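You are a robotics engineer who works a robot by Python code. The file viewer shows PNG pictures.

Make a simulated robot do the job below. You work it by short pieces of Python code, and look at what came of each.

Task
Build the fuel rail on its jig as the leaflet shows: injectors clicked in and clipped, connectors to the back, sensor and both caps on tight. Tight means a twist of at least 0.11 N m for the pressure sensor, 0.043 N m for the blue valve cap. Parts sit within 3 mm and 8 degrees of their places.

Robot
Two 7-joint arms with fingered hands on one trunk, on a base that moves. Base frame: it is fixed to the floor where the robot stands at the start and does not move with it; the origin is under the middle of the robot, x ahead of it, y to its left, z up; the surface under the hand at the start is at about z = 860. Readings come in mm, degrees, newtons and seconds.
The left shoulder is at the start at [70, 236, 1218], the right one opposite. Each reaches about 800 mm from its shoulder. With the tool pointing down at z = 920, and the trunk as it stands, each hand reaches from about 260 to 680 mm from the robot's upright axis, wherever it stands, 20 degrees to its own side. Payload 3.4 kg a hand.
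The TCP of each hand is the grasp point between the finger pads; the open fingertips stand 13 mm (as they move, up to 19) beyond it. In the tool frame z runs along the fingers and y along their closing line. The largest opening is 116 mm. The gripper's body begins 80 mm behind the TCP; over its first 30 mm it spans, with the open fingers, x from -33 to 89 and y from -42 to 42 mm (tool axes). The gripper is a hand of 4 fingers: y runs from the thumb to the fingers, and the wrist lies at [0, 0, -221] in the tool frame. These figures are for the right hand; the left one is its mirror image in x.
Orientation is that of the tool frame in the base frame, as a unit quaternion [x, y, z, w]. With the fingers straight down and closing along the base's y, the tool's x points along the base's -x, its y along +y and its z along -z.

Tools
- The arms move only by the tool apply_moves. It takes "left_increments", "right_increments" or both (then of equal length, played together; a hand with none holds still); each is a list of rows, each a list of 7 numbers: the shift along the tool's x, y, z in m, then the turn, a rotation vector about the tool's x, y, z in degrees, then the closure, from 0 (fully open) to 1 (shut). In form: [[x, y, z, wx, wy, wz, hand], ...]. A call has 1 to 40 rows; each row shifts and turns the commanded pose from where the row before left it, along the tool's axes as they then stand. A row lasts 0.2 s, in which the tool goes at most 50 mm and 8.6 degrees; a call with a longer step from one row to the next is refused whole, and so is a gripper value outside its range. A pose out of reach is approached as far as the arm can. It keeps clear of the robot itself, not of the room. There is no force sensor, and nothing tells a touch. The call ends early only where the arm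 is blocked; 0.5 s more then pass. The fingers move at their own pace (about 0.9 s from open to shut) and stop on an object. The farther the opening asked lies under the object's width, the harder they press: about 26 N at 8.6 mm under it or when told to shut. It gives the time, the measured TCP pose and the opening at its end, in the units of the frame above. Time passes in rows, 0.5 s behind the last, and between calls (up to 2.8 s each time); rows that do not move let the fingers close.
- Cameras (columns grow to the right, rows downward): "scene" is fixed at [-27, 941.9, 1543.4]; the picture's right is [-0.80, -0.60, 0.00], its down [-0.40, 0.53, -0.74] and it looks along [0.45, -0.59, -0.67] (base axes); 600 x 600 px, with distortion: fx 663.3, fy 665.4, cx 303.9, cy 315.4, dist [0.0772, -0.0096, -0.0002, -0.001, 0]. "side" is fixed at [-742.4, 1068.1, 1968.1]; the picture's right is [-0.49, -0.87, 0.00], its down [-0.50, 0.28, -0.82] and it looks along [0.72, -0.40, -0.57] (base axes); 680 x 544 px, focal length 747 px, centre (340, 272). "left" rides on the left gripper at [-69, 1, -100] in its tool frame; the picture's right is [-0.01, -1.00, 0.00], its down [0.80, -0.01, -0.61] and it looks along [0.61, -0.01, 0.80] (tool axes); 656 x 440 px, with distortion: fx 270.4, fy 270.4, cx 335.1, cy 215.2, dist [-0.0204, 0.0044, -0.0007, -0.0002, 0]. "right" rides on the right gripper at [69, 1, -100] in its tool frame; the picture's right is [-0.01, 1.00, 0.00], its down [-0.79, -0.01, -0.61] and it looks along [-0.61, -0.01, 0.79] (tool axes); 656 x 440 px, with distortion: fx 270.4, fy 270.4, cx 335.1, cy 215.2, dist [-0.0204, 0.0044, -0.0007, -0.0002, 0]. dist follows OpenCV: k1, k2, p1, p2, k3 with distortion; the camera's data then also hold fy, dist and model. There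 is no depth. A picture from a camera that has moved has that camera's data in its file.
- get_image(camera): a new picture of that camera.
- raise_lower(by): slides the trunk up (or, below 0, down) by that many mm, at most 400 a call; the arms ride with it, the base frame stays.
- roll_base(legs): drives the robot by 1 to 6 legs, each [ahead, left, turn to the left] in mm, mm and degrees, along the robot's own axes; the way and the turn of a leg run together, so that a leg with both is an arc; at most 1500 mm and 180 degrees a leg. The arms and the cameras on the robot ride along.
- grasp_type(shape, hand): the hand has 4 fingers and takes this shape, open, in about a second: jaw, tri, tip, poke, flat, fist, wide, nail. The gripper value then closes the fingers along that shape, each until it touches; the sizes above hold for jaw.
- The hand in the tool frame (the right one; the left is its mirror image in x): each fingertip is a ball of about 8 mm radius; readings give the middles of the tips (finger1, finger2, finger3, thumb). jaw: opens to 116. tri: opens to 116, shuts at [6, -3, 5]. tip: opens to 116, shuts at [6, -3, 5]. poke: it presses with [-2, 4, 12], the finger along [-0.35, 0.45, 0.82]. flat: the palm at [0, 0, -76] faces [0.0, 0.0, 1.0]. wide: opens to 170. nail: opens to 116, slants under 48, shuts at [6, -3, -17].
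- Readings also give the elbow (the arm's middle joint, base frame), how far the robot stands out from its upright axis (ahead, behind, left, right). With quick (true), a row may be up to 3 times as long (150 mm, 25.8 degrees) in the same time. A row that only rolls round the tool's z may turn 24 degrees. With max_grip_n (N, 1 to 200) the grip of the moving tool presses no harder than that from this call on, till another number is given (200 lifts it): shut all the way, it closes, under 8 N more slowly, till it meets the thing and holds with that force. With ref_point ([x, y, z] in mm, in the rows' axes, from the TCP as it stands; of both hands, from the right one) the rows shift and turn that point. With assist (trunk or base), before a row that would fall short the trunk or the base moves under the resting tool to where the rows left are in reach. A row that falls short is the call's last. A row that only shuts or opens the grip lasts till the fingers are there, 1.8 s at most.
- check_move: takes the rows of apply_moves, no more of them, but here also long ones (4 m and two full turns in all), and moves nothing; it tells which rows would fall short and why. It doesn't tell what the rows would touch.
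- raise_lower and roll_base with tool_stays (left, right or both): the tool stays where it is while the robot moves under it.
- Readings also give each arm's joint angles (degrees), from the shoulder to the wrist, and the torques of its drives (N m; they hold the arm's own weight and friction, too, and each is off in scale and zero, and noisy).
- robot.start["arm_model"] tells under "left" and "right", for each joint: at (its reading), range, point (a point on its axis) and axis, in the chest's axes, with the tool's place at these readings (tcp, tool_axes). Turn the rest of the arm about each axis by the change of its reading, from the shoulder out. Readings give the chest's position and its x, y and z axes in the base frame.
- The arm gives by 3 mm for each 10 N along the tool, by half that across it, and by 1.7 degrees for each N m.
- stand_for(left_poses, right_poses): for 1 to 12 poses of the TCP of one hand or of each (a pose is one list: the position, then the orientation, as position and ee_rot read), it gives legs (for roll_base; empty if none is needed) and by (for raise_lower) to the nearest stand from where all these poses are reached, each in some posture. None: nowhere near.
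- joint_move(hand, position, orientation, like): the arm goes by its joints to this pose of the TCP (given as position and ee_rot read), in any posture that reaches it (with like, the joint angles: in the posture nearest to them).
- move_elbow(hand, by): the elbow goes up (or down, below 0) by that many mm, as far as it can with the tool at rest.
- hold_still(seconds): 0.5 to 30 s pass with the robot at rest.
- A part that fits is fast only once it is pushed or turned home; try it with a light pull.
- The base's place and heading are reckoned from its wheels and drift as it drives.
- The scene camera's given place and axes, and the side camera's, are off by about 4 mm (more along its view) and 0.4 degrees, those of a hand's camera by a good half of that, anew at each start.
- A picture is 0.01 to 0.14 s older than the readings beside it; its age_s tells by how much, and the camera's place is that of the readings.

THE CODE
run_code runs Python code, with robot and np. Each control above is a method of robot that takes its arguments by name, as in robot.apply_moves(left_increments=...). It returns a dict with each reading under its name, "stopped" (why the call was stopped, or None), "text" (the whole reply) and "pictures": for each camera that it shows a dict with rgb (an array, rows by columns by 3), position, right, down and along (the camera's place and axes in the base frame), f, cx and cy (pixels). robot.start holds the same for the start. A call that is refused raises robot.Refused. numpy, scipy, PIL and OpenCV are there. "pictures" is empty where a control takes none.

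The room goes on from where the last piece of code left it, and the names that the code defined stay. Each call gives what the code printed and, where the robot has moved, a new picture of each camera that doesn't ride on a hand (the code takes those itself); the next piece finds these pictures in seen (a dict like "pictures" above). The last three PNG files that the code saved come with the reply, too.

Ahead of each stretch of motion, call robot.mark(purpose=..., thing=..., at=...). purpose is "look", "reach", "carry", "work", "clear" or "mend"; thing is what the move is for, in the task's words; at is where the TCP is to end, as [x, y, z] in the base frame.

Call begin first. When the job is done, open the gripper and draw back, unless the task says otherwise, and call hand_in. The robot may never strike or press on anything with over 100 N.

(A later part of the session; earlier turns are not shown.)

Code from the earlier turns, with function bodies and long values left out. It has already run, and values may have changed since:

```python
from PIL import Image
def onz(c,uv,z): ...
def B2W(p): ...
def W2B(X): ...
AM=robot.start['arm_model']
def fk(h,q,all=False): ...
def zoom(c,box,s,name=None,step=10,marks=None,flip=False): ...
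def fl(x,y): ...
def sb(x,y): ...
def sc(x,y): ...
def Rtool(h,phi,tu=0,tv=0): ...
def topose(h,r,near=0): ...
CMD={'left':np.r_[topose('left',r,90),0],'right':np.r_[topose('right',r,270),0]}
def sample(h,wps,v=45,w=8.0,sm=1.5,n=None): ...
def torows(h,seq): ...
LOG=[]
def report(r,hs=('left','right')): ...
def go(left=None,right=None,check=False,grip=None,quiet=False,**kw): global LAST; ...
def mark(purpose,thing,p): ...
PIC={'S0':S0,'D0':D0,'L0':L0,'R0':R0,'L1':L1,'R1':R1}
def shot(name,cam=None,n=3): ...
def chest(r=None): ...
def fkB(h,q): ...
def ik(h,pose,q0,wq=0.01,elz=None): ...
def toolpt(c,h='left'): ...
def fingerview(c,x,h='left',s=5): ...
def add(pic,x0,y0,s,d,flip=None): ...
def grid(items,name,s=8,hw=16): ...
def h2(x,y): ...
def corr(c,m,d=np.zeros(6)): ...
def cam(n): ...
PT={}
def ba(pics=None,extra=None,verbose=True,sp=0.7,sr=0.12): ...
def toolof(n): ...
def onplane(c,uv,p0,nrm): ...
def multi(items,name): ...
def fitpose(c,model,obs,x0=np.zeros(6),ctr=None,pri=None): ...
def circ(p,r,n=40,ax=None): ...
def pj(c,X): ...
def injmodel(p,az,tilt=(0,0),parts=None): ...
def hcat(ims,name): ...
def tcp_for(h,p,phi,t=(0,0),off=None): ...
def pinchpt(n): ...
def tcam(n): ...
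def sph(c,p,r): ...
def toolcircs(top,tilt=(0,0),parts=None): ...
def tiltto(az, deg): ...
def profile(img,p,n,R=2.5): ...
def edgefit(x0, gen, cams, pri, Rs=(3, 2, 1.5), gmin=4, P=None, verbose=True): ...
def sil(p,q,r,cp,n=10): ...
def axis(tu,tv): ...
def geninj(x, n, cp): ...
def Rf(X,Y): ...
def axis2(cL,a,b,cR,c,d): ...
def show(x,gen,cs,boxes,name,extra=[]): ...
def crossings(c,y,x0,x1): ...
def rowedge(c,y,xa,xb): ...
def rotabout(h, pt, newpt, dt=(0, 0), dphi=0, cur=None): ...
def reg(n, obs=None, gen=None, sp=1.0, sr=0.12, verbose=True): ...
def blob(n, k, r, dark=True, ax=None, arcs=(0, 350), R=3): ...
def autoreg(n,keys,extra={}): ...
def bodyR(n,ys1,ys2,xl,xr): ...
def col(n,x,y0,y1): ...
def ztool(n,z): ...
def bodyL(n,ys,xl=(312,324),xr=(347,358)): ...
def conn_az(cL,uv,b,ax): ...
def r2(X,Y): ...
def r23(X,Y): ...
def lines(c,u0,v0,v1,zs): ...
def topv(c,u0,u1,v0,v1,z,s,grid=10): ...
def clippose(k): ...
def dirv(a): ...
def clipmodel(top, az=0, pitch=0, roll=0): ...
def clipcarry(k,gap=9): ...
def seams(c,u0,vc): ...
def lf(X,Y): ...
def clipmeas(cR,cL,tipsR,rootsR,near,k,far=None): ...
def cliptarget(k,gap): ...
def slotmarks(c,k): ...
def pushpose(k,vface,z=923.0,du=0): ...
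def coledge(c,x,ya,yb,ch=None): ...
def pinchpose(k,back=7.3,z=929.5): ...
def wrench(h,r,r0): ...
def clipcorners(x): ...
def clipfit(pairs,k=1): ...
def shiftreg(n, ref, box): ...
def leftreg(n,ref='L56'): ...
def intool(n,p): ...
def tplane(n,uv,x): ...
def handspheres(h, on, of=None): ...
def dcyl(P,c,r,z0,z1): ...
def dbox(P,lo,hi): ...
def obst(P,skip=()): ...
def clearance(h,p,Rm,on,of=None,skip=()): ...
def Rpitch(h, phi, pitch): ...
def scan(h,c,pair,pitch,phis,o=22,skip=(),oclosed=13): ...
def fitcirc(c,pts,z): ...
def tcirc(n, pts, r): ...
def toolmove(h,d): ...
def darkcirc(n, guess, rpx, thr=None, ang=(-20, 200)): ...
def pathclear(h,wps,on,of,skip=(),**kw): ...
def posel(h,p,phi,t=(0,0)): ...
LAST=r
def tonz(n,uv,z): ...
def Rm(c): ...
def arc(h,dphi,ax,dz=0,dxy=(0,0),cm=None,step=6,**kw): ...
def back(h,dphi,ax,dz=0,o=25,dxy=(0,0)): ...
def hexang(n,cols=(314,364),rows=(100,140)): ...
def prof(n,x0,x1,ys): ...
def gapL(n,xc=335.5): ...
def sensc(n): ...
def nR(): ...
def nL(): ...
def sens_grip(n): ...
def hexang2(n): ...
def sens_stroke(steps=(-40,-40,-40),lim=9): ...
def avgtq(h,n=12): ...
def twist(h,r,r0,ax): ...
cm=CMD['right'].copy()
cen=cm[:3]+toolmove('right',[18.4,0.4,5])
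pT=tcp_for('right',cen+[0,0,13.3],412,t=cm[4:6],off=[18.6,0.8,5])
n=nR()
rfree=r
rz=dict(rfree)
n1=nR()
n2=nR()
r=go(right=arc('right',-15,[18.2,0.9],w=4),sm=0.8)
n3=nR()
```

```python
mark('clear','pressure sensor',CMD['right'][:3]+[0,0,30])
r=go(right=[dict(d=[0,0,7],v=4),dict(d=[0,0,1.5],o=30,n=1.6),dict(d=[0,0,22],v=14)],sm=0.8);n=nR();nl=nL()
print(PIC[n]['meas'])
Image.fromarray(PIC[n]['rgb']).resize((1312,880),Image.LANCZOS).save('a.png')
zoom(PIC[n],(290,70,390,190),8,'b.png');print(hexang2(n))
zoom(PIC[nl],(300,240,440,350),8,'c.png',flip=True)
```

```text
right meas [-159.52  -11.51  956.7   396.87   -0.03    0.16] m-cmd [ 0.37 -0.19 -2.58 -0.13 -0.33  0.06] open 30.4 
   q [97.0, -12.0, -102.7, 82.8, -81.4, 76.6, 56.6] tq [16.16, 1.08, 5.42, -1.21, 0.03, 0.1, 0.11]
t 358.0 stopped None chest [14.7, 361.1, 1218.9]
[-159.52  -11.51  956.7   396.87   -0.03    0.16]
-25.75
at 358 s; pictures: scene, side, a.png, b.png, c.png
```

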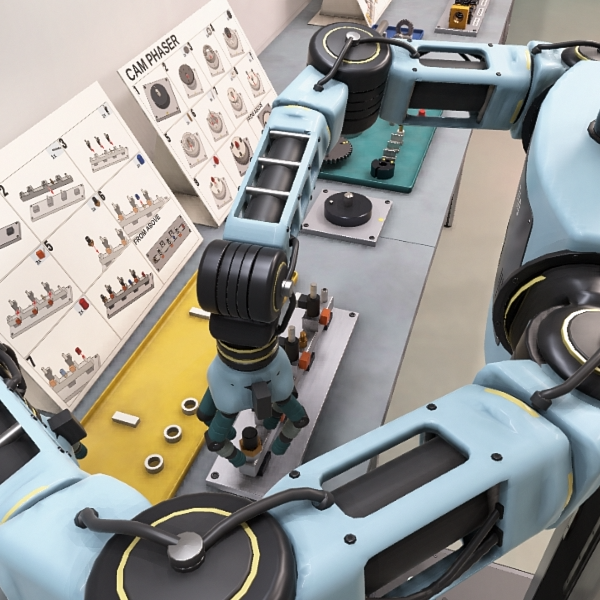

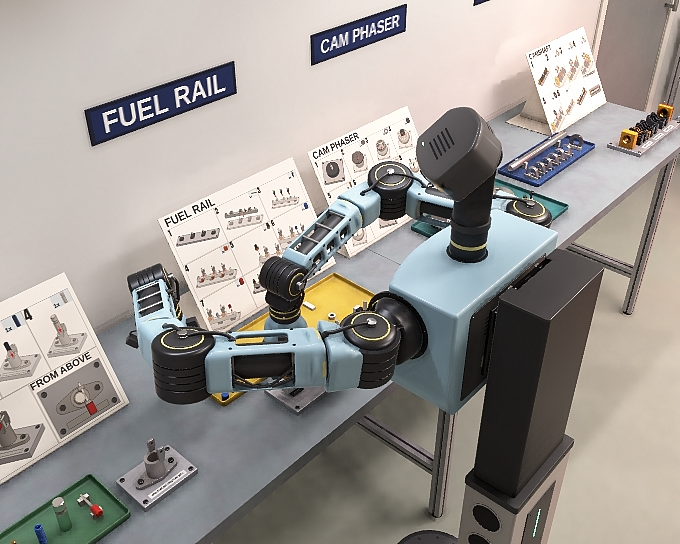

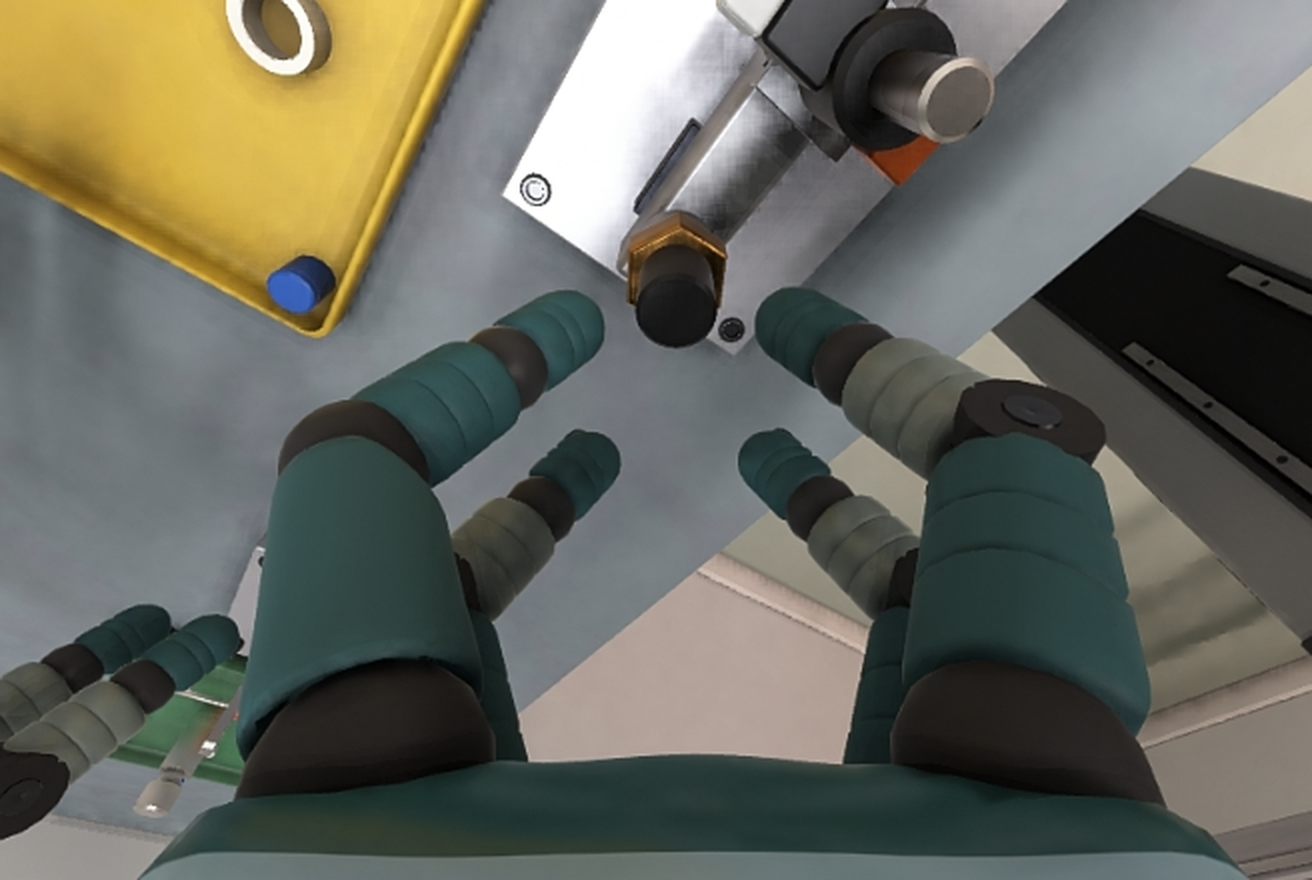

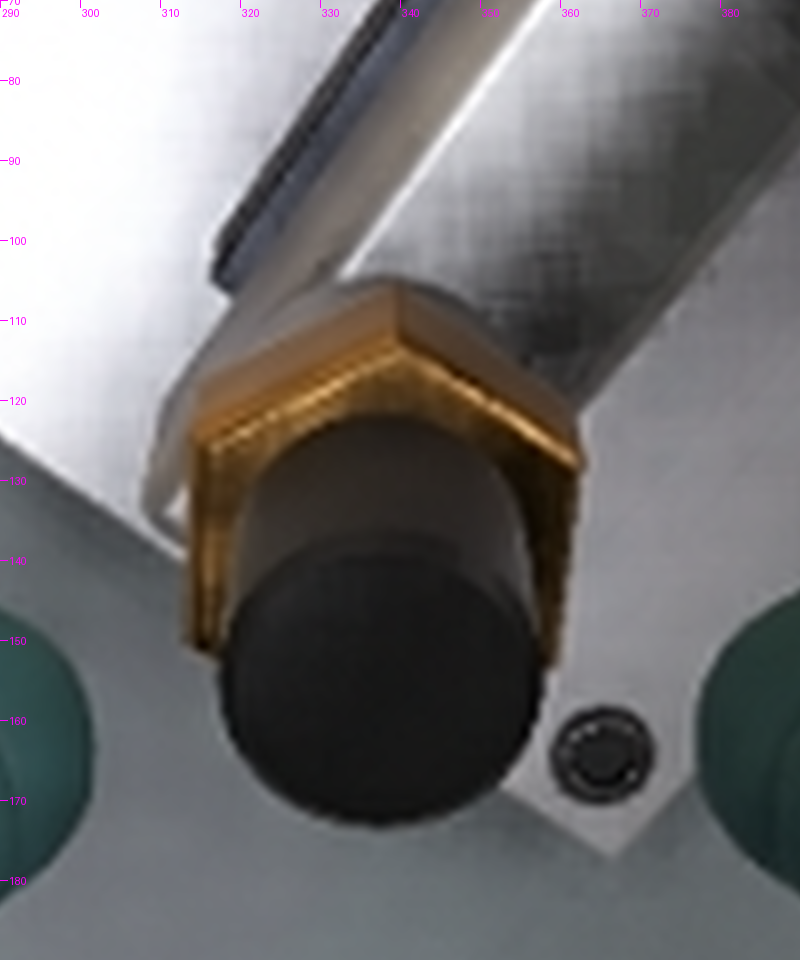

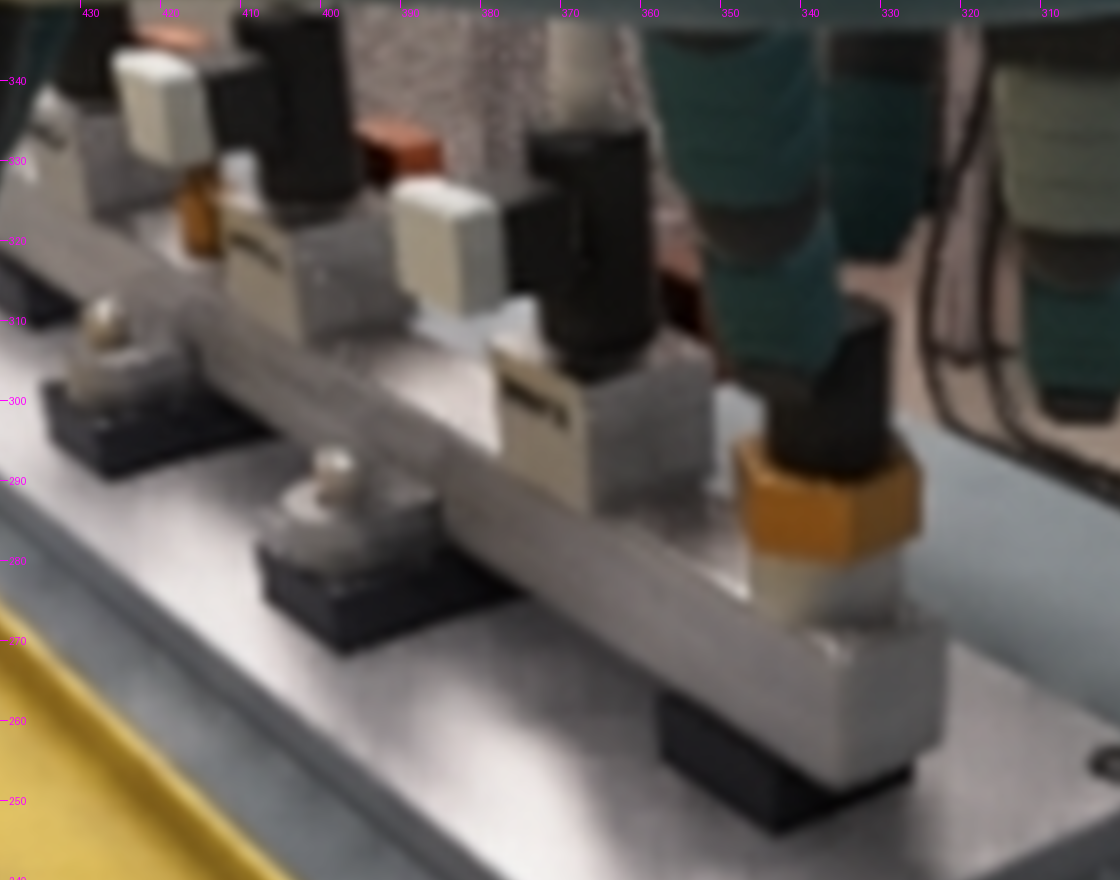

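```python
print(n,nl)
cR=reg(n,dict(sBL=(267.5,94.5),sFL=(365.3,164.3)));cL=reg(nl,dict(sBL=(353.7,230.7),sFL=(300,254.7)))
zoom(PIC[n],(120,110,195,180),11,'a.png',marks=[pj(cR,circ(PT['blue'],7.25))])
zoom(PIC[nl],(315,130,385,195),12,'b.png',flip=True,marks=[pj(cL,circ(PT['blue'],7.25))])
zoom(PIC['R68'],(320,295,360,350),14,'c.png',flip=True)
for z in (932,935,938):
  for pt_ in (-10,0,10):
    print(z,end=' ');scan('left',[46.8,-2.5,z],'near',pt_,list(range(100,131,5))+list(range(235,256,5)),o=20,skip=('valve',),oclosed=11)
```

```text
R138 L102
R138 reg [-1.45 -0.23  0.35 -0.01  0.06 -0.  ] {'sBL': [0.1, -0.1], 'sFL': [0.0, 0.2]}
L102 reg [ 0.96 -0.46  0.08 -0.02 -0.03  0.07] {'sBL': [0.0, -0.0], 'sFL': [0.1, 0.0]}
932 near -10 100:-14(inj3) 105:-11(inj3) 110:-8(inj3) 115:-7(clip3) 120:-10(clip3) 125:-11(clip3) 130:-12(clip3) 235:-15(con3) 240:-17(con3) 245:-15(con3) 250:-11(con3) 255:-11(inj3)
932 near 0 100:-7(inj2) 105:-4(inj2) 110:-3(con3) 115:-5(clip3) 120:-7(clip3) 125:-9(clip3) 130:-10(inj3) 235:-16(con3) 240:-15(con3) 245:-13(con3) 250:-12(con3) 255:-9(con3)
932 near 10 100:-15(inj2) 105:-11(inj2) 110:-8(inj2) 115:-5(inj2) 120:-8(inj3) 125:-11(inj3) 130:-14(inj3) 235:-12(con3) 240:-12(con3) 245:-10(con3) 250:-9(con3) 255:-11(inj2)
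935 near -10 100:-14(inj3) 105:-10(inj3) 110:-7(inj3) 115:-7(clip3) 120:-9(clip3) 125:-10(clip3) 130:-10(clip3) 235:-17(con3) 240:-16(con3) 245:-14(con3) 250:-10(con3) 255:-11(inj3)
935 near 0 100:-7(inj2) 105:-3(inj2) 110:-2(con3) 115:-4(clip3) 120:-6(clip3) 125:-7(clip3) 130:-9(clip3) 235:-15(con3) 240:-13(con3) 245:-13(con3) 250:-11(con3) 255:-9(con3)
935 near 10 100:-15(inj2) 105:-11(inj2) 110:-7(inj2) 115:-4(inj2) 120:-7(inj3) 125:-10(inj3) 130:-13(inj3) 235:-12(con3) 240:-10(con3) 245:-9(con3) 250:-8(con3) 255:-10(inj2)
938 near -10 100:-12(inj3) 105:-10(inj3) 110:-7(inj3) 115:-5(clip3) 120:-7(clip3) 125:-9(clip3) 130:-10(clip3) 235:-17(con3) 240:-16(con3) 245:-13(con3) 250:-10(con3) 255:-11(inj3)
938 near 0 100:-7(inj2) 105:-3(inj2) 110:0(con3) 115:-2(clip3) 120:-5(clip3) 125:-6(clip3) 130:-9(inj3) 235:-13(con3) 240:-13(con3) 245:-11(con3) 250:-10(con3) 255:-8(con3)
938 near 10 100:-12(inj2) 105:-11(inj2) 110:-7(inj2) 115:-4(inj3) 120:-7(inj3) 125:-10(inj3) 130:-11(inj3) 235:-11(con3) 240:-9(con3) 245:-9(con3) 250:-7(inj2) 255:-10(inj2)
at 358 s; pictures: a.png, b.png, c.png
```

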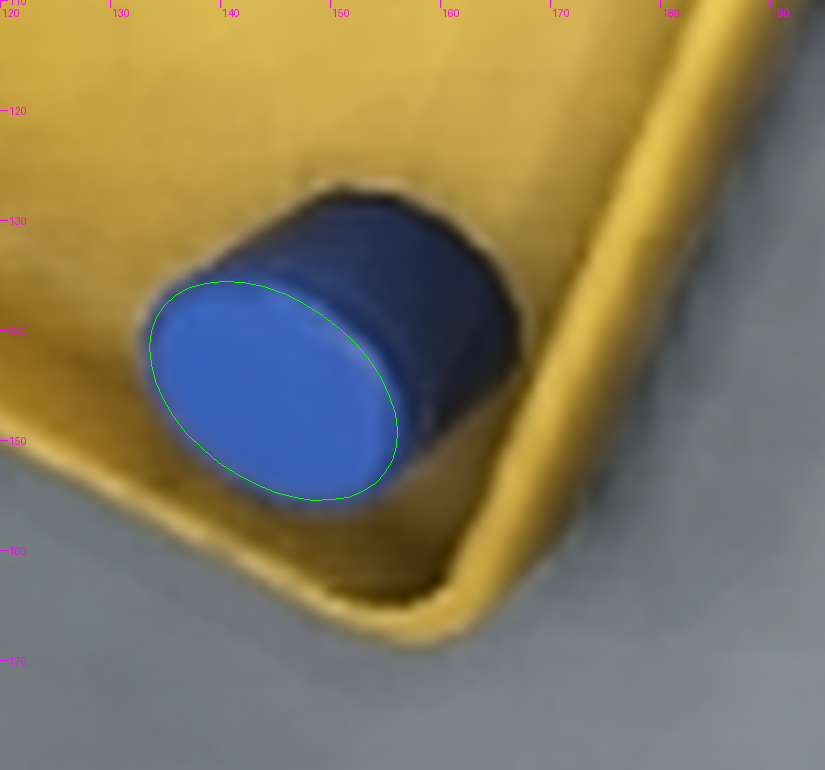

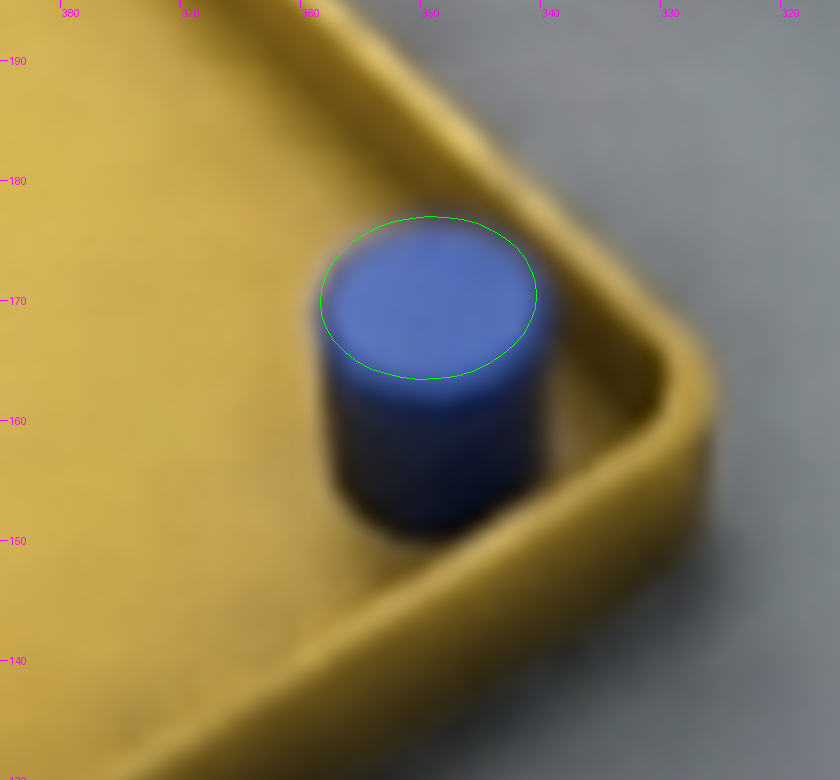

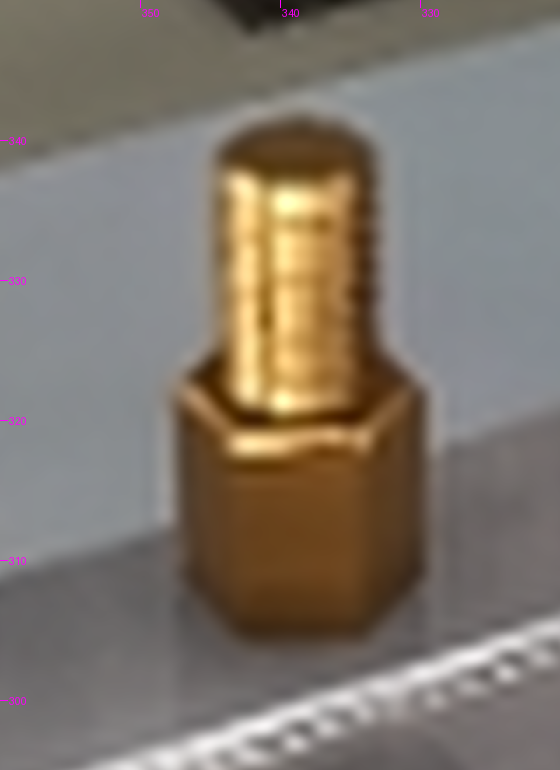

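```python
print('walls',[W2B(onz(cR,p,874)) for p in [(123,149.5),(146,162.3),(181.5,113),(163,158)]],[W2B(onz(cL,p,874)) for p in [(358,192),(334,169),(333,158),(368,135.8)]])
def gclear(h,c,pair,phi,pitch,roll=0,o=21,oc=12,skip=('valve',)):
    sx=(1 if h=='right' else -1)*(1 if pair=='near' else -1)
    t=np.array(tiltto(phi+180,pitch))+np.array(tiltto(phi+90,roll));R_=Rtool(h,phi,*t);p=np.asarray(c)-R_@np.array([19*sx,0,4])
    return min(clearance(h,p,R_,o,o,skip),clearance(h,p,R_,*((oc,-5) if pair=='near' else (-5,oc)),skip))
res=[]
for pair in ('near','far'):
    for ph in range(0,360,5):
        for pt_ in range(-70,71,5):
            cl=gclear('left',[46.8,-2.7,934],pair,ph,pt_)
            if cl[0]>-0.5: res.append((round(cl[0],1),cl[1],pair,ph,pt_))
res.sort(reverse=True)
for x in res[:70]: print(x)
print(len(res))
```

```text
walls [array([-258.99,  106.37,  874.  ]), array([-259.74,   90.32,  874.  ]), array([-208.08,   80.26,  874.  ]), array([-248.63,   81.03,  874.  ])] [array([-212.82,   80.06,  874.  ]), array([-247.78,   80.78,  874.  ]), array([-257.16,   87.51,  874.  ]), array([-256.78,  120.59,  874.  ])]
(np.float64(6.7), 'inj3', 'far', 350, -55)
(np.float64(6.6), 'inj2', 'far', 190, -55)
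(np.float64(6.3), 'con3', 'far', 345, -55)
(np.float64(6.2), 'con2', 'far', 195, -55)
(np.float64(6.1), 'clip3', 'far', 190, -60)
(np.float64(6.1), 'clip2', 'far', 350, -60)
(np.float64(5.9), 'con3', 'far', 185, -55)
(np.float64(5.9), 'con2', 'far', 355, -55)
(np.float64(4.7), 'clip3', 'far', 195, -60)
(np.float64(4.6), 'clip2', 'far', 345, -60)
(np.float64(4.3), 'inj3', 'near', 20, 55)
(np.float64(4.3), 'inj3', 'far', 200, -55)
(np.float64(4.3), 'inj2', 'far', 340, -55)
(np.float64(4.0), 'inj3', 'far', 355, -50)
(np.float64(3.9), 'inj2', 'near', 5, 50)
(np.float64(3.9), 'inj2', 'far', 185, -50)
(np.float64(3.8), 'con3', 'near', 0, 50)
(np.float64(3.8), 'con3', 'far', 185, -60)
(np.float64(3.8), 'con3', 'far', 180, -50)
(np.float64(3.8), 'con2', 'far', 355, -60)
(np.float64(3.7), 'inlet', 'near', 15, 55)
(np.float64(3.7), 'con2', 'far', 0, -50)
(np.float64(3.7), 'clip3', 'far', 190, -65)
(np.float64(3.6), 'inj3', 'far', 350, -50)
(np.float64(3.6), 'clip2', 'far', 350, -65)
(np.float64(3.5), 'inj2', 'near', 10, 50)
(np.float64(3.5), 'inj2', 'far', 190, -50)
(np.float64(3.3), 'inj2', 'near', 90, -50)
(np.float64(3.3), 'inj2', 'far', 270, 50)
(np.float64(3.2), 'clip3', 'near', 20, 60)
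(np.float64(3.2), 'clip3', 'far', 200, -60)
(np.float64(3.2), 'clip2', 'far', 340, -60)
(np.float64(3.0), 'con3', 'far', 345, -50)
(np.float64(3.0), 'con2', 'near', 15, 50)
(np.float64(3.0), 'con2', 'far', 195, -50)
(np.float64(2.7), 'rail', 'near', 90, -55)
(np.float64(2.7), 'rail', 'far', 270, 55)
(np.float64(2.4), 'inj2', 'near', 90, -45)
(np.float64(2.4), 'inj2', 'far', 270, 45)
(np.float64(2.3), 'con3', 'far', 180, -55)
(np.float64(2.3), 'con2', 'far', 0, -55)
(np.float64(2.2), 'clip3', 'far', 195, -65)
(np.float64(2.1), 'inj3', 'far', 0, -45)
(np.float64(2.1), 'clip2', 'far', 345, -65)
(np.float64(2.0), 'inj2', 'near', 0, 45)
(np.float64(2.0), 'inj2', 'far', 180, -45)
(np.float64(1.7), 'inj3', 'far', 340, -50)
(np.float64(1.6), 'inj2', 'near', 20, 50)
(np.float64(1.6), 'inj2', 'far', 200, -50)
(np.float64(1.5), 'inj3', 'near', 25, 55)
(np.float64(1.5), 'inj3', 'far', 205, -55)
(np.float64(1.5), 'inj2', 'far', 335, -55)
(np.float64(1.4), 'inj2', 'near', 90, -40)
(np.float64(1.4), 'inj2', 'far', 270, 40)
(np.float64(1.3), 'clip3', 'far', 190, -70)
(np.float64(1.2), 'clip2', 'far', 350, -70)
(np.float64(1.1), 'inj3', 'far', 355, -45)
(np.float64(1.1), 'inj3', 'far', 5, -45)
(np.float64(1.1), 'con3', 'far', 185, -65)
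(np.float64(1.1), 'con2', 'far', 355, -65)
(np.float64(1.0), 'rail', 'near', 95, -55)
(np.float64(1.0), 'rail', 'near', 85, -55)
(np.float64(1.0), 'rail', 'far', 275, 55)
(np.float64(1.0), 'rail', 'far', 265, 55)
(np.float64(1.0), 'inj2', 'near', 355, 45)
(np.float64(1.0), 'inj2', 'near', 5, 45)
(np.float64(1.0), 'inj2', 'far', 185, -45)
(np.float64(1.0), 'inj2', 'far', 175, -45)
(np.float64(1.0), 'clip3', 'near', 20, 65)
(np.float64(1.0), 'clip3', 'far', 200, -65)
115
at 358 s; pictures: none, as the robot has not moved
```

```python
TB=tiltto(350,55);OFFB=np.array([19,0.5,4.5])
def bpose(p,yaw=350): return dict(p=tcp_for('left',p,yaw-360,t=tiltto(yaw,55),off=OFFB),phi=yaw-360,t=tiltto(yaw,55))
BL=np.array([-242.5,92.2,879.3]);VAL=np.array([46.8,-2.5,929.5])
wpL=[dict(p=[-290,112,990],phi=90,t=tiltto(335,25)),bpose(BL+[-6,0,50]),bpose(BL+[0,0,3])]
rr=go(left=wpL,check=True,w=8.2)
q=np.array(LAST['left_joint angles'])
for s in sample('left',wpL+[bpose([-200,100,990]),bpose([40,60,1010]),bpose(VAL+[0,0,70]),bpose(VAL+[0,0,4])],w=8.2)[::3]:
    q,e=ik('left',s[:6],q,elz=1200);print(s[:6].round(),q.round(),round(e,1),fkB('left',q)[2][[3,5]].round().tolist())
```

```text
22 rows; left hand would fall short: row 21, 22 (row 21: joint 7 at its end (1 is at the shoulder); short by 21.0 mm and 2.0 degrees; another posture of the arm reaches the last pose; with assist the robot looks for a place from which the rows are in reach)
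left fingertips at the last pose, as now bent (base frame): [[428.0, 711.0, 911.0], [424.0, 733.0, 880.0], [293.0, 713.0, 880.0], [297.0, 692.0, 911.0]]
[-292.  121.  963.  137.   -9.  -11.] [ 83.  58. -88.  89. -79.  88. -13.] 0.0 [[-464.0, -119.0, 1200.0], [-335.0, 156.0, 1178.0]]
[-291.  117.  976.  115.  -10.  -17.] [ 83.  60. -86.  88. -74.  89. -38.] 0.0 [[-470.0, -128.0, 1200.0], [-355.0, 154.0, 1185.0]]
[-290.  112.  988.   91.  -10.  -22.] [ 82.  62. -84.  88. -69.  89. -65.] 0.0 [[-475.0, -136.0, 1200.0], [-374.0, 151.0, 1189.0]]
[-279.  107.  981.   68.  -10.  -30.] [ 82.  64. -88.  88. -62.  83. -92.] 0.0 [[-480.0, -144.0, 1200.0], [-388.0, 145.0, 1170.0]]
[-268.  102.  971.   45.  -10.  -37.] [  83.   66.  -94.   87.  -53.   78. -121.] 0.0 [[-484.0, -149.0, 1200.0], [-400.0, 138.0, 1145.0]]
[-257.   97.  961.   22.  -10.  -44.] [  84.   66. -100.   87.  -44.   73. -152.] 0.0 [[-485.0, -152.0, 1200.0], [-410.0, 132.0, 1117.0]]
[-246.   92.  951.   -1.  -10.  -51.] [  64.   67.  -78.   88.  -48.   74. -172.] 7.7 [[-487.0, -166.0, 1166.0], [-410.0, 121.0, 1097.0]]
[-222.   93.  934.  -10.  -10.  -54.] [  49.   64.  -61.   91.  -57.   73. -172.] 17.6 [[-480.0, -169.0, 1136.0], [-384.0, 115.0, 1085.0]]
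[-141.   90. 1012.  -10.  -10.  -54.] [  82.   62.  -93.   99.  -40.   62. -172.] 1.1 [[-475.0, -136.0, 1195.0], [-318.0, 120.0, 1141.0]]
[ -10.   68. 1023.  -10.  -10.  -54.] [  86.   47.  -97.  106.  -47.   46. -156.] 0.0 [[-429.0, -82.0, 1200.0], [-189.0, 99.0, 1150.0]]
[  53.    0. 1003.  -10.  -10.  -54.] [  87.   41. -103.  117.  -60.   31. -139.] 0.0 [[-406.0, -63.0, 1200.0], [-125.0, 32.0, 1130.0]]
at 358 s; pictures: scene, side
```

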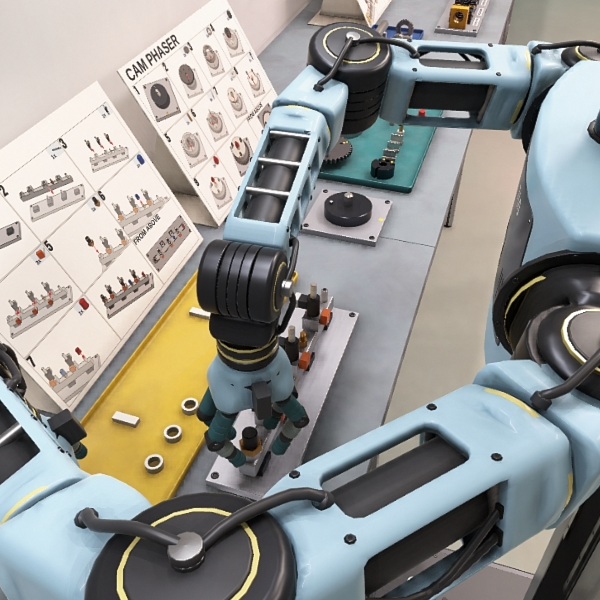

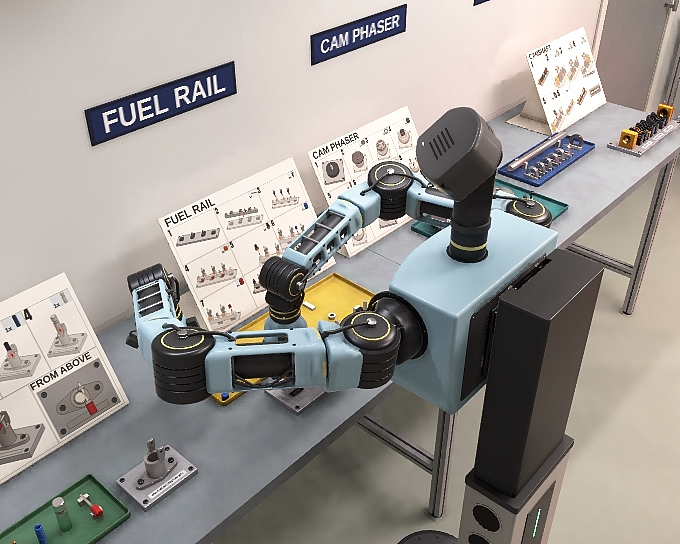

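```python
shot('S4');shot('D3');n=nL();print(n)
Image.fromarray(PIC['S4']['rgb']).resize((1200,1200),Image.LANCZOS).save('a.png')
Image.fromarray(PIC[n]['rgb'][::-1,::-1]).resize((1312,880),Image.LANCZOS).save('b.png')
print(LAST['text'])
```

```text
L103
time: 358.0
left_position: [371.2, 779.7, 960.8]
left_ee_rot: [-0.559, 0.82, -0.069, -0.101]
left_grip_width: 115.9
left_shape: tri
left_fingertips: [[-19.4, 66.8, 4.9], [18.6, 65.6, 5.0], [18.8, -66.2, 4.6], [-17.4, -66.0, 6.1]]
left_joint angles: [97.2, 57.2, -107.0, 89.6, -72.1, 81.6, -11.4]
left_joint torques: [10.66, -1.76, 5.56, 0.13, 0.18, 0.03, -0.16]
left_elbow: [91.4, 862.0, 1232.2]
right_position: [288.9, 611.4, 956.7]
right_ee_rot: [0.955, -0.295, -0.001, -0.001]
right_grip_width: 30.4
right_shape: jaw
right_fingertips: [[18.3, 23.8, 4.8], [-19.3, 21.4, 5.0], [-19.1, -23.1, 5.1], [18.3, -24.0, 5.4]]
right_joint angles: [97.0, -12.0, -102.7, 82.8, -81.4, 76.6, 56.6]
right_joint torques: [16.16, 1.08, 5.42, -1.21, 0.03, 0.1, 0.11]
right_elbow: [374.0, 322.1, 1242.1]
right joints allow a turn about the tool's z of: [120.0, -220.0]
trunk travel left (down, up): [-725.0, 215.0]
robot x, y, heading: [14.6, 359.8, 19.0]
stands out: [567.0, 263.0, 522.0, 296.0]
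chest position: [14.7, 361.1, 1218.9]
chest axes: [[0.9448, 0.3275, -0.0028], [-0.3275, 0.9448, -0.0018], [0.0021, 0.0026, 1.0]]
at 358 s; pictures: a.png, b.png
```

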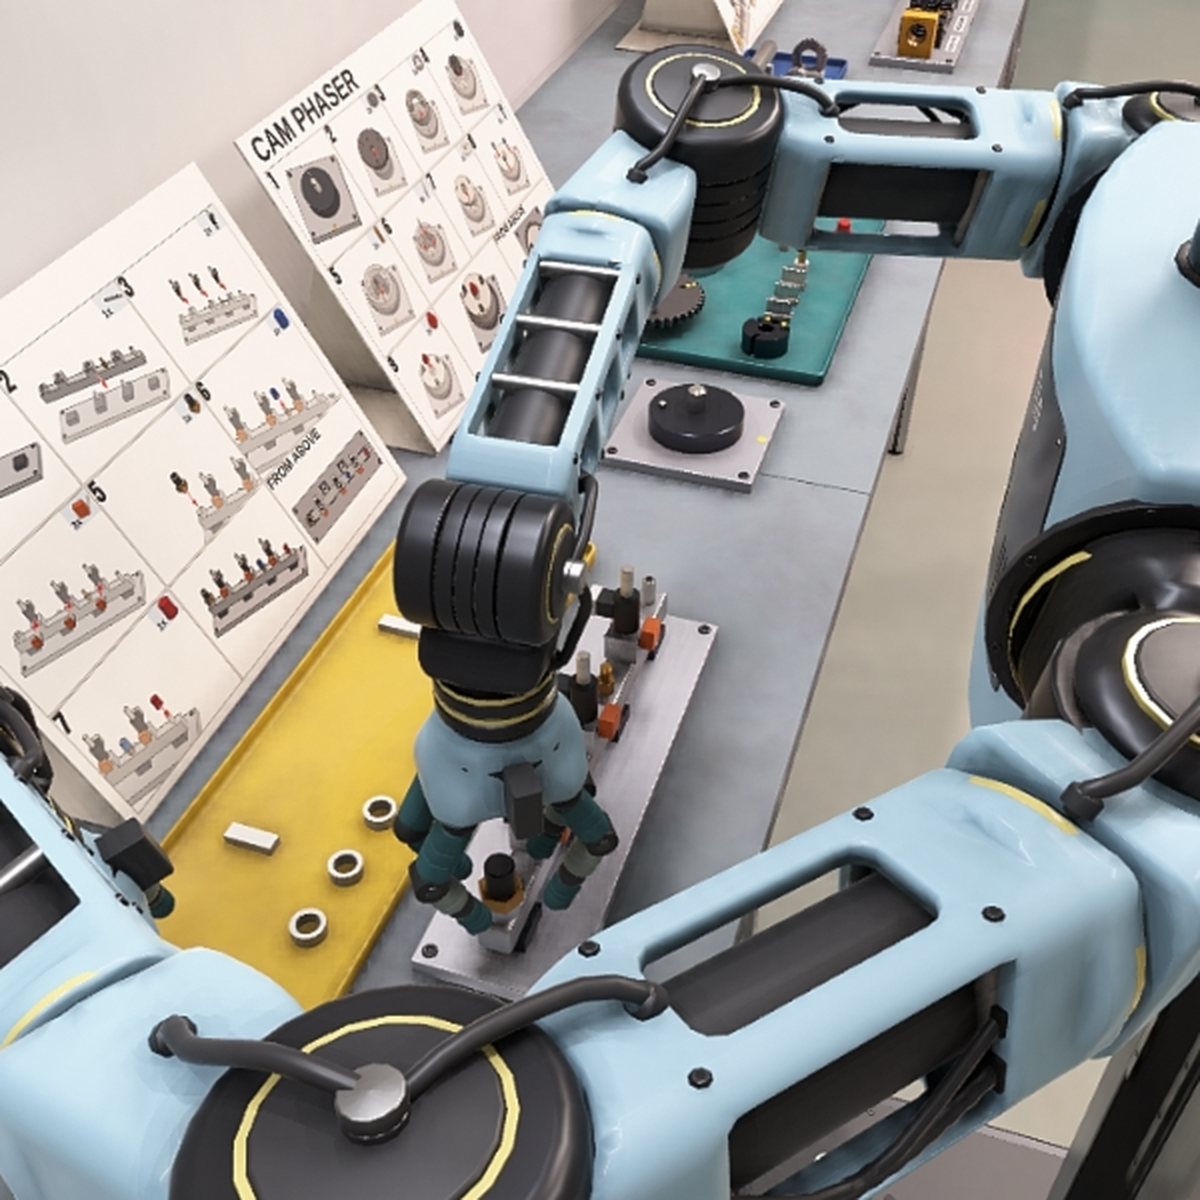

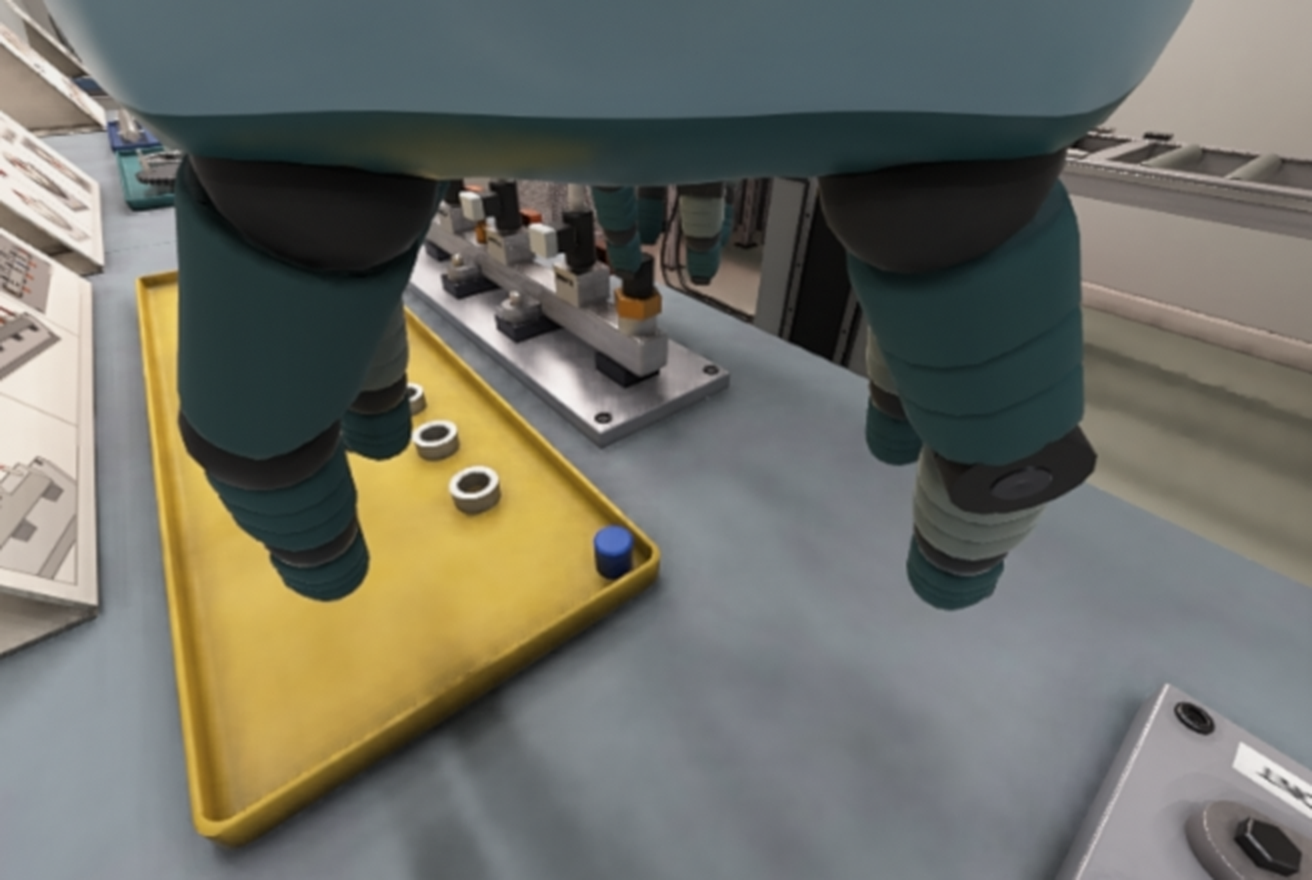

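```python
seenk=set()
for i,(c,r) in enumerate(LOG):
    for h in ('left','right'):
        k=(h,r.get(h+'_shape'),round(r[h+'_grip_width']/6))
        if k not in seenk:
            seenk.add(k);print(i,h,r.get(h+'_shape'),r[h+'_grip_width'],round(c[h][6],2),r[h+'_fingertips'])
print(robot.start['text'][:3000])
print(AM['left']['range'],AM['right']['range'])
```

```text
0 left jaw 90.1 0.22 [[-19.3, 52.4, 5.5], [19.7, 52.0, 5.0], [19.0, -53.3, 5.3], [-19.1, -53.3, 5.0]]
0 right jaw 116.0 0.0 [[18.6, 65.6, 5.1], [-18.8, 65.7, 5.9], [-18.9, -65.7, 4.6], [19.0, -65.9, 5.5]]
1 left jaw 33.8 0.66 [[-19.0, 23.4, 4.4], [18.0, 22.7, 4.1], [18.4, -23.2, 3.7], [-18.9, -25.4, 4.2]]
3 left jaw 29.2 0.74 [[-19.2, 23.6, 4.5], [18.7, 23.5, 5.5], [18.6, -22.9, 4.6], [-19.2, -23.2, 5.9]]
4 left jaw 16.7 1.0 [[-18.3, 17.1, 5.1], [19.0, 17.5, 4.4], [19.9, -14.3, 3.8], [-18.6, -14.3, 4.2]]
11 left jaw 115.2 0.0 [[-18.6, 65.7, 5.0], [18.6, 66.4, 4.7], [18.9, -65.3, 5.0], [-19.4, -66.5, 4.1]]
12 left tri 27.7 0.76 [[-19.7, 20.4, 3.3], [19.4, 18.8, 2.1], [19.4, -19.2, 2.1], [-19.1, -17.9, 2.3]]
13 left tri 24.2 0.79 [[-19.5, 18.9, 4.5], [18.9, 20.2, 4.9], [19.1, -20.1, 5.6], [-19.2, -19.8, 5.1]]
14 left tri 1.9 1.0 [[-19.2, 10.1, 4.5], [18.8, 5.4, 2.6], [18.8, -5.0, 4.3], [-18.9, -6.8, 4.7]]
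25 left tri 5.1 1.0 [[-18.9, 9.8, 4.4], [18.8, 7.8, 3.5], [19.0, -2.5, 2.2], [-19.3, -8.2, 4.4]]
31 left tri 19.9 0.81 [[-19.2, 19.1, 4.5], [19.4, 19.5, 4.7], [18.7, -18.8, 5.1], [-18.0, -19.5, 5.6]]
43 left tri 115.9 0.0 [[-19.4, 66.8, 4.9], [18.6, 65.6, 5.0], [18.8, -66.2, 4.6], [-17.4, -66.0, 6.1]]
43 right jaw 27.6 0.76 [[19.2, 20.9, 5.3], [-19.3, 20.9, 5.1], [-18.9, -20.6, 4.6], [19.4, -22.5, 5.4]]
45 right jaw 21.0 0.8 [[19.0, 18.3, 3.3], [-18.9, 18.7, 3.4], [-18.7, -18.0, 4.5], [19.1, -19.2, 4.5]]
46 right jaw 10.7 0.93 [[18.4, 13.9, 4.6], [-19.1, 6.0, 1.3], [-19.4, -6.5, 0.8], [18.7, -13.1, 4.3]]
52 right jaw 6.4 0.93 [[18.6, 9.1, 4.2], [-19.1, 11.5, 4.6], [-19.4, -10.5, 4.2], [18.8, -12.2, 4.5]]
54 right jaw 0.0 0.98 [[19.5, 6.5, 5.2], [-18.8, 3.4, 4.0], [-18.7, -5.0, 3.9], [18.9, -3.1, 4.1]]
67 right jaw 15.8 0.93 [[19.1, 13.5, 2.7], [-18.0, 5.0, 0.5], [-18.5, -5.4, -0.6], [19.1, -13.3, 3.1]]
152 right jaw 33.9 0.72 [[18.5, 25.3, 5.5], [-19.0, 23.9, 3.8], [-19.3, -24.1, 4.1], [18.1, -25.1, 4.5]]
time: 0.0
left_position: [303.9, 469.0, 1123.4]
left_ee_rot: [0.0, 1.0, 0.0, -0.001]
left_grip_width: 115.8
left_shape: jaw
left_fingertips: [[-19.6, 66.0, 5.5], [19.4, 66.3, 4.4], [19.2, -66.4, 5.3], [-18.4, -65.8, 5.2]]
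left_joint angles: [29.4, 135.0, -32.2, 117.0, -53.1, 78.3, -90.9]
left_joint torques: [1.96, 6.66, 4.0, -2.48, -0.02, -0.02, -0.16]
left_elbow: [-1.2, 440.5, 1391.1]
right_position: [486.1, 6.4, 1210.0]
right_ee_rot: [0.0, 1.0, -0.001, -0.001]
right_grip_width: 116.0
right_shape: jaw
right_fingertips: [[18.6, 65.6, 5.1], [-18.8, 65.7, 5.9], [-18.9, -65.7, 4.6], [19.0, -65.9, 5.5]]
right_joint angles: [128.6, 3.8, -108.5, 62.4, -49.4, 95.8, 144.4]
right_joint torques: [17.12, 1.66, 3.47, -2.88, -0.01, 0.07, 0.1]
right_elbow: [287.8, -227.9, 1385.6]
trunk travel left (down, up): [-725.0, 215.0]
robot x, y, heading: [0.9, 1.0, -0.1]
stands out: [535.0, 263.0, 546.0, 298.0]
chest position: [1.8, 3.0, 1218.3]
chest axes: [[1.0, 0.0, -0.002], [0.0, 1.0, -0.0016], [0.002, 0.0016, 1.0]]
[[-66.0, 170.0], [-23.0, 147.0], [-147.0, 147.0], [2.0, 144.0], [-164.0, 164.0], [-115.0, 115.0], [-172.0, 172.0]] [[-66.0, 170.0], [-23.0, 147.0], [-147.0, 147.0], [2.0, 144.0], [-164.0, 164.0], [-115.0, 115.0], [-172.0, 172.0]]
at 358 s; pictures: none, as the robot has not moved
```

```python
c=cam('D3')
m=[pj(c,p) for p in ([-400,2,860],[-400,2,960],[-242,92,879],[-330,40,860])]
print(m)
zoom(c,(130,60,430,330),4,'a.png',step=20,marks=m)
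print([k for k in PIC if k[0] in 'DS'])
print([ (k,PIC[k]['meas'].round(0).tolist()) for k in PIC if k[0]=='L' and 'meas' in PIC[k]][:20])
```

```text
[array([195.31, 464.34]), array([189.22, 427.29]), array([226.72, 391.19]), array([210.97, 433.73])]
['S0', 'D0', 'S1', 'D1', 'S2', 'D2', 'S3', 'S4', 'D3']
[('L2', [-222.0, 82.0, 1021.0, 140.0, 0.0, 0.0]), ('L3', [-109.0, 165.0, 1077.0, 178.0, -0.0, -0.0]), ('L4', [-88.0, 189.0, 957.0, 179.0, -0.0, 0.0]), ('L5', [-87.0, 193.0, 915.0, 178.0, -0.0, 3.0]), ('L6', [-84.0, 190.0, 892.0, 178.0, -0.0, 3.0]), ('L7', [-84.0, 191.0, 945.0, 178.0, -0.0, 0.0]), ('L8', [3.0, -0.0, 939.0, 179.0, -0.0, 0.0]), ('L9', [1.0, 1.0, 923.0, 179.0, -0.0, 0.0]), ('L10', [4.0, 0.0, 906.0, 179.0, -0.0, -0.0]), ('L11', [3.0, -0.0, 951.0, 179.0, -0.0, -0.0]), ('L12', [-61.0, 91.0, 1010.0, 245.0, -0.0, -0.0]), ('L13', [-69.0, 112.0, 974.0, 240.0, -0.0, 0.0]), ('L14', [-60.0, 128.0, 929.0, 219.0, -0.0, 0.0]), ('L15', [-60.0, 128.0, 928.0, 219.0, -0.0, -0.0]), ('L16', [-58.0, 130.0, 968.0, 219.0, -0.0, -0.0]), ('L17', [-58.0, 130.0, 968.0, 219.0, -0.0, -0.0]), ('L18', [102.0, 14.0, 1012.0, 240.0, 0.0, -0.0]), ('L19', [101.0, 15.0, 1002.0, 240.0, 1.0, -2.0]), ('L20', [100.0, 14.0, 990.0, 236.0, 1.0, -2.0]), ('L21', [101.0, 15.0, 978.0, 236.0, 1.0, -2.0])]
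at 358 s; pictures: a.png
```

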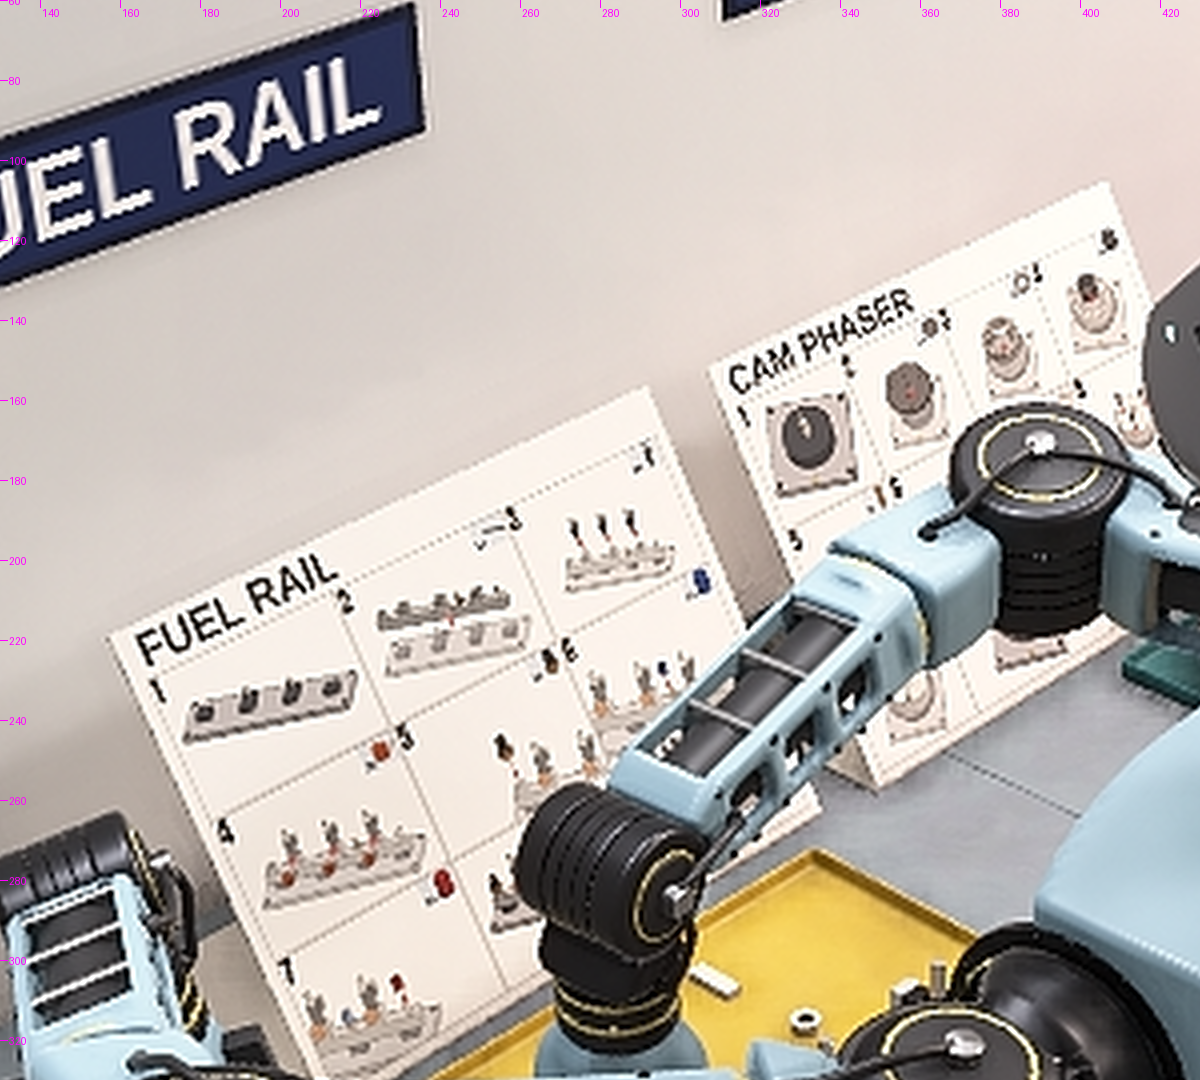

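```python
ims=[]
for n in ('D3','D0'):
    c=cam(n);m=[pj(c,p) for p in ([-400,2,860],[-400,2,960],[-242,92,879],[-330,40,860])]
    ims.append(zoom(c,(40,340,280,544),3.2,step=20,marks=m))
hcat(ims,'a.png')
c=cam('L103');print(W2B(onz(c,(656-1170/2,440-690/2),872)))
```

```text
[-407.51  -13.88  872.  ]
at 358 s; pictures: a.png
```

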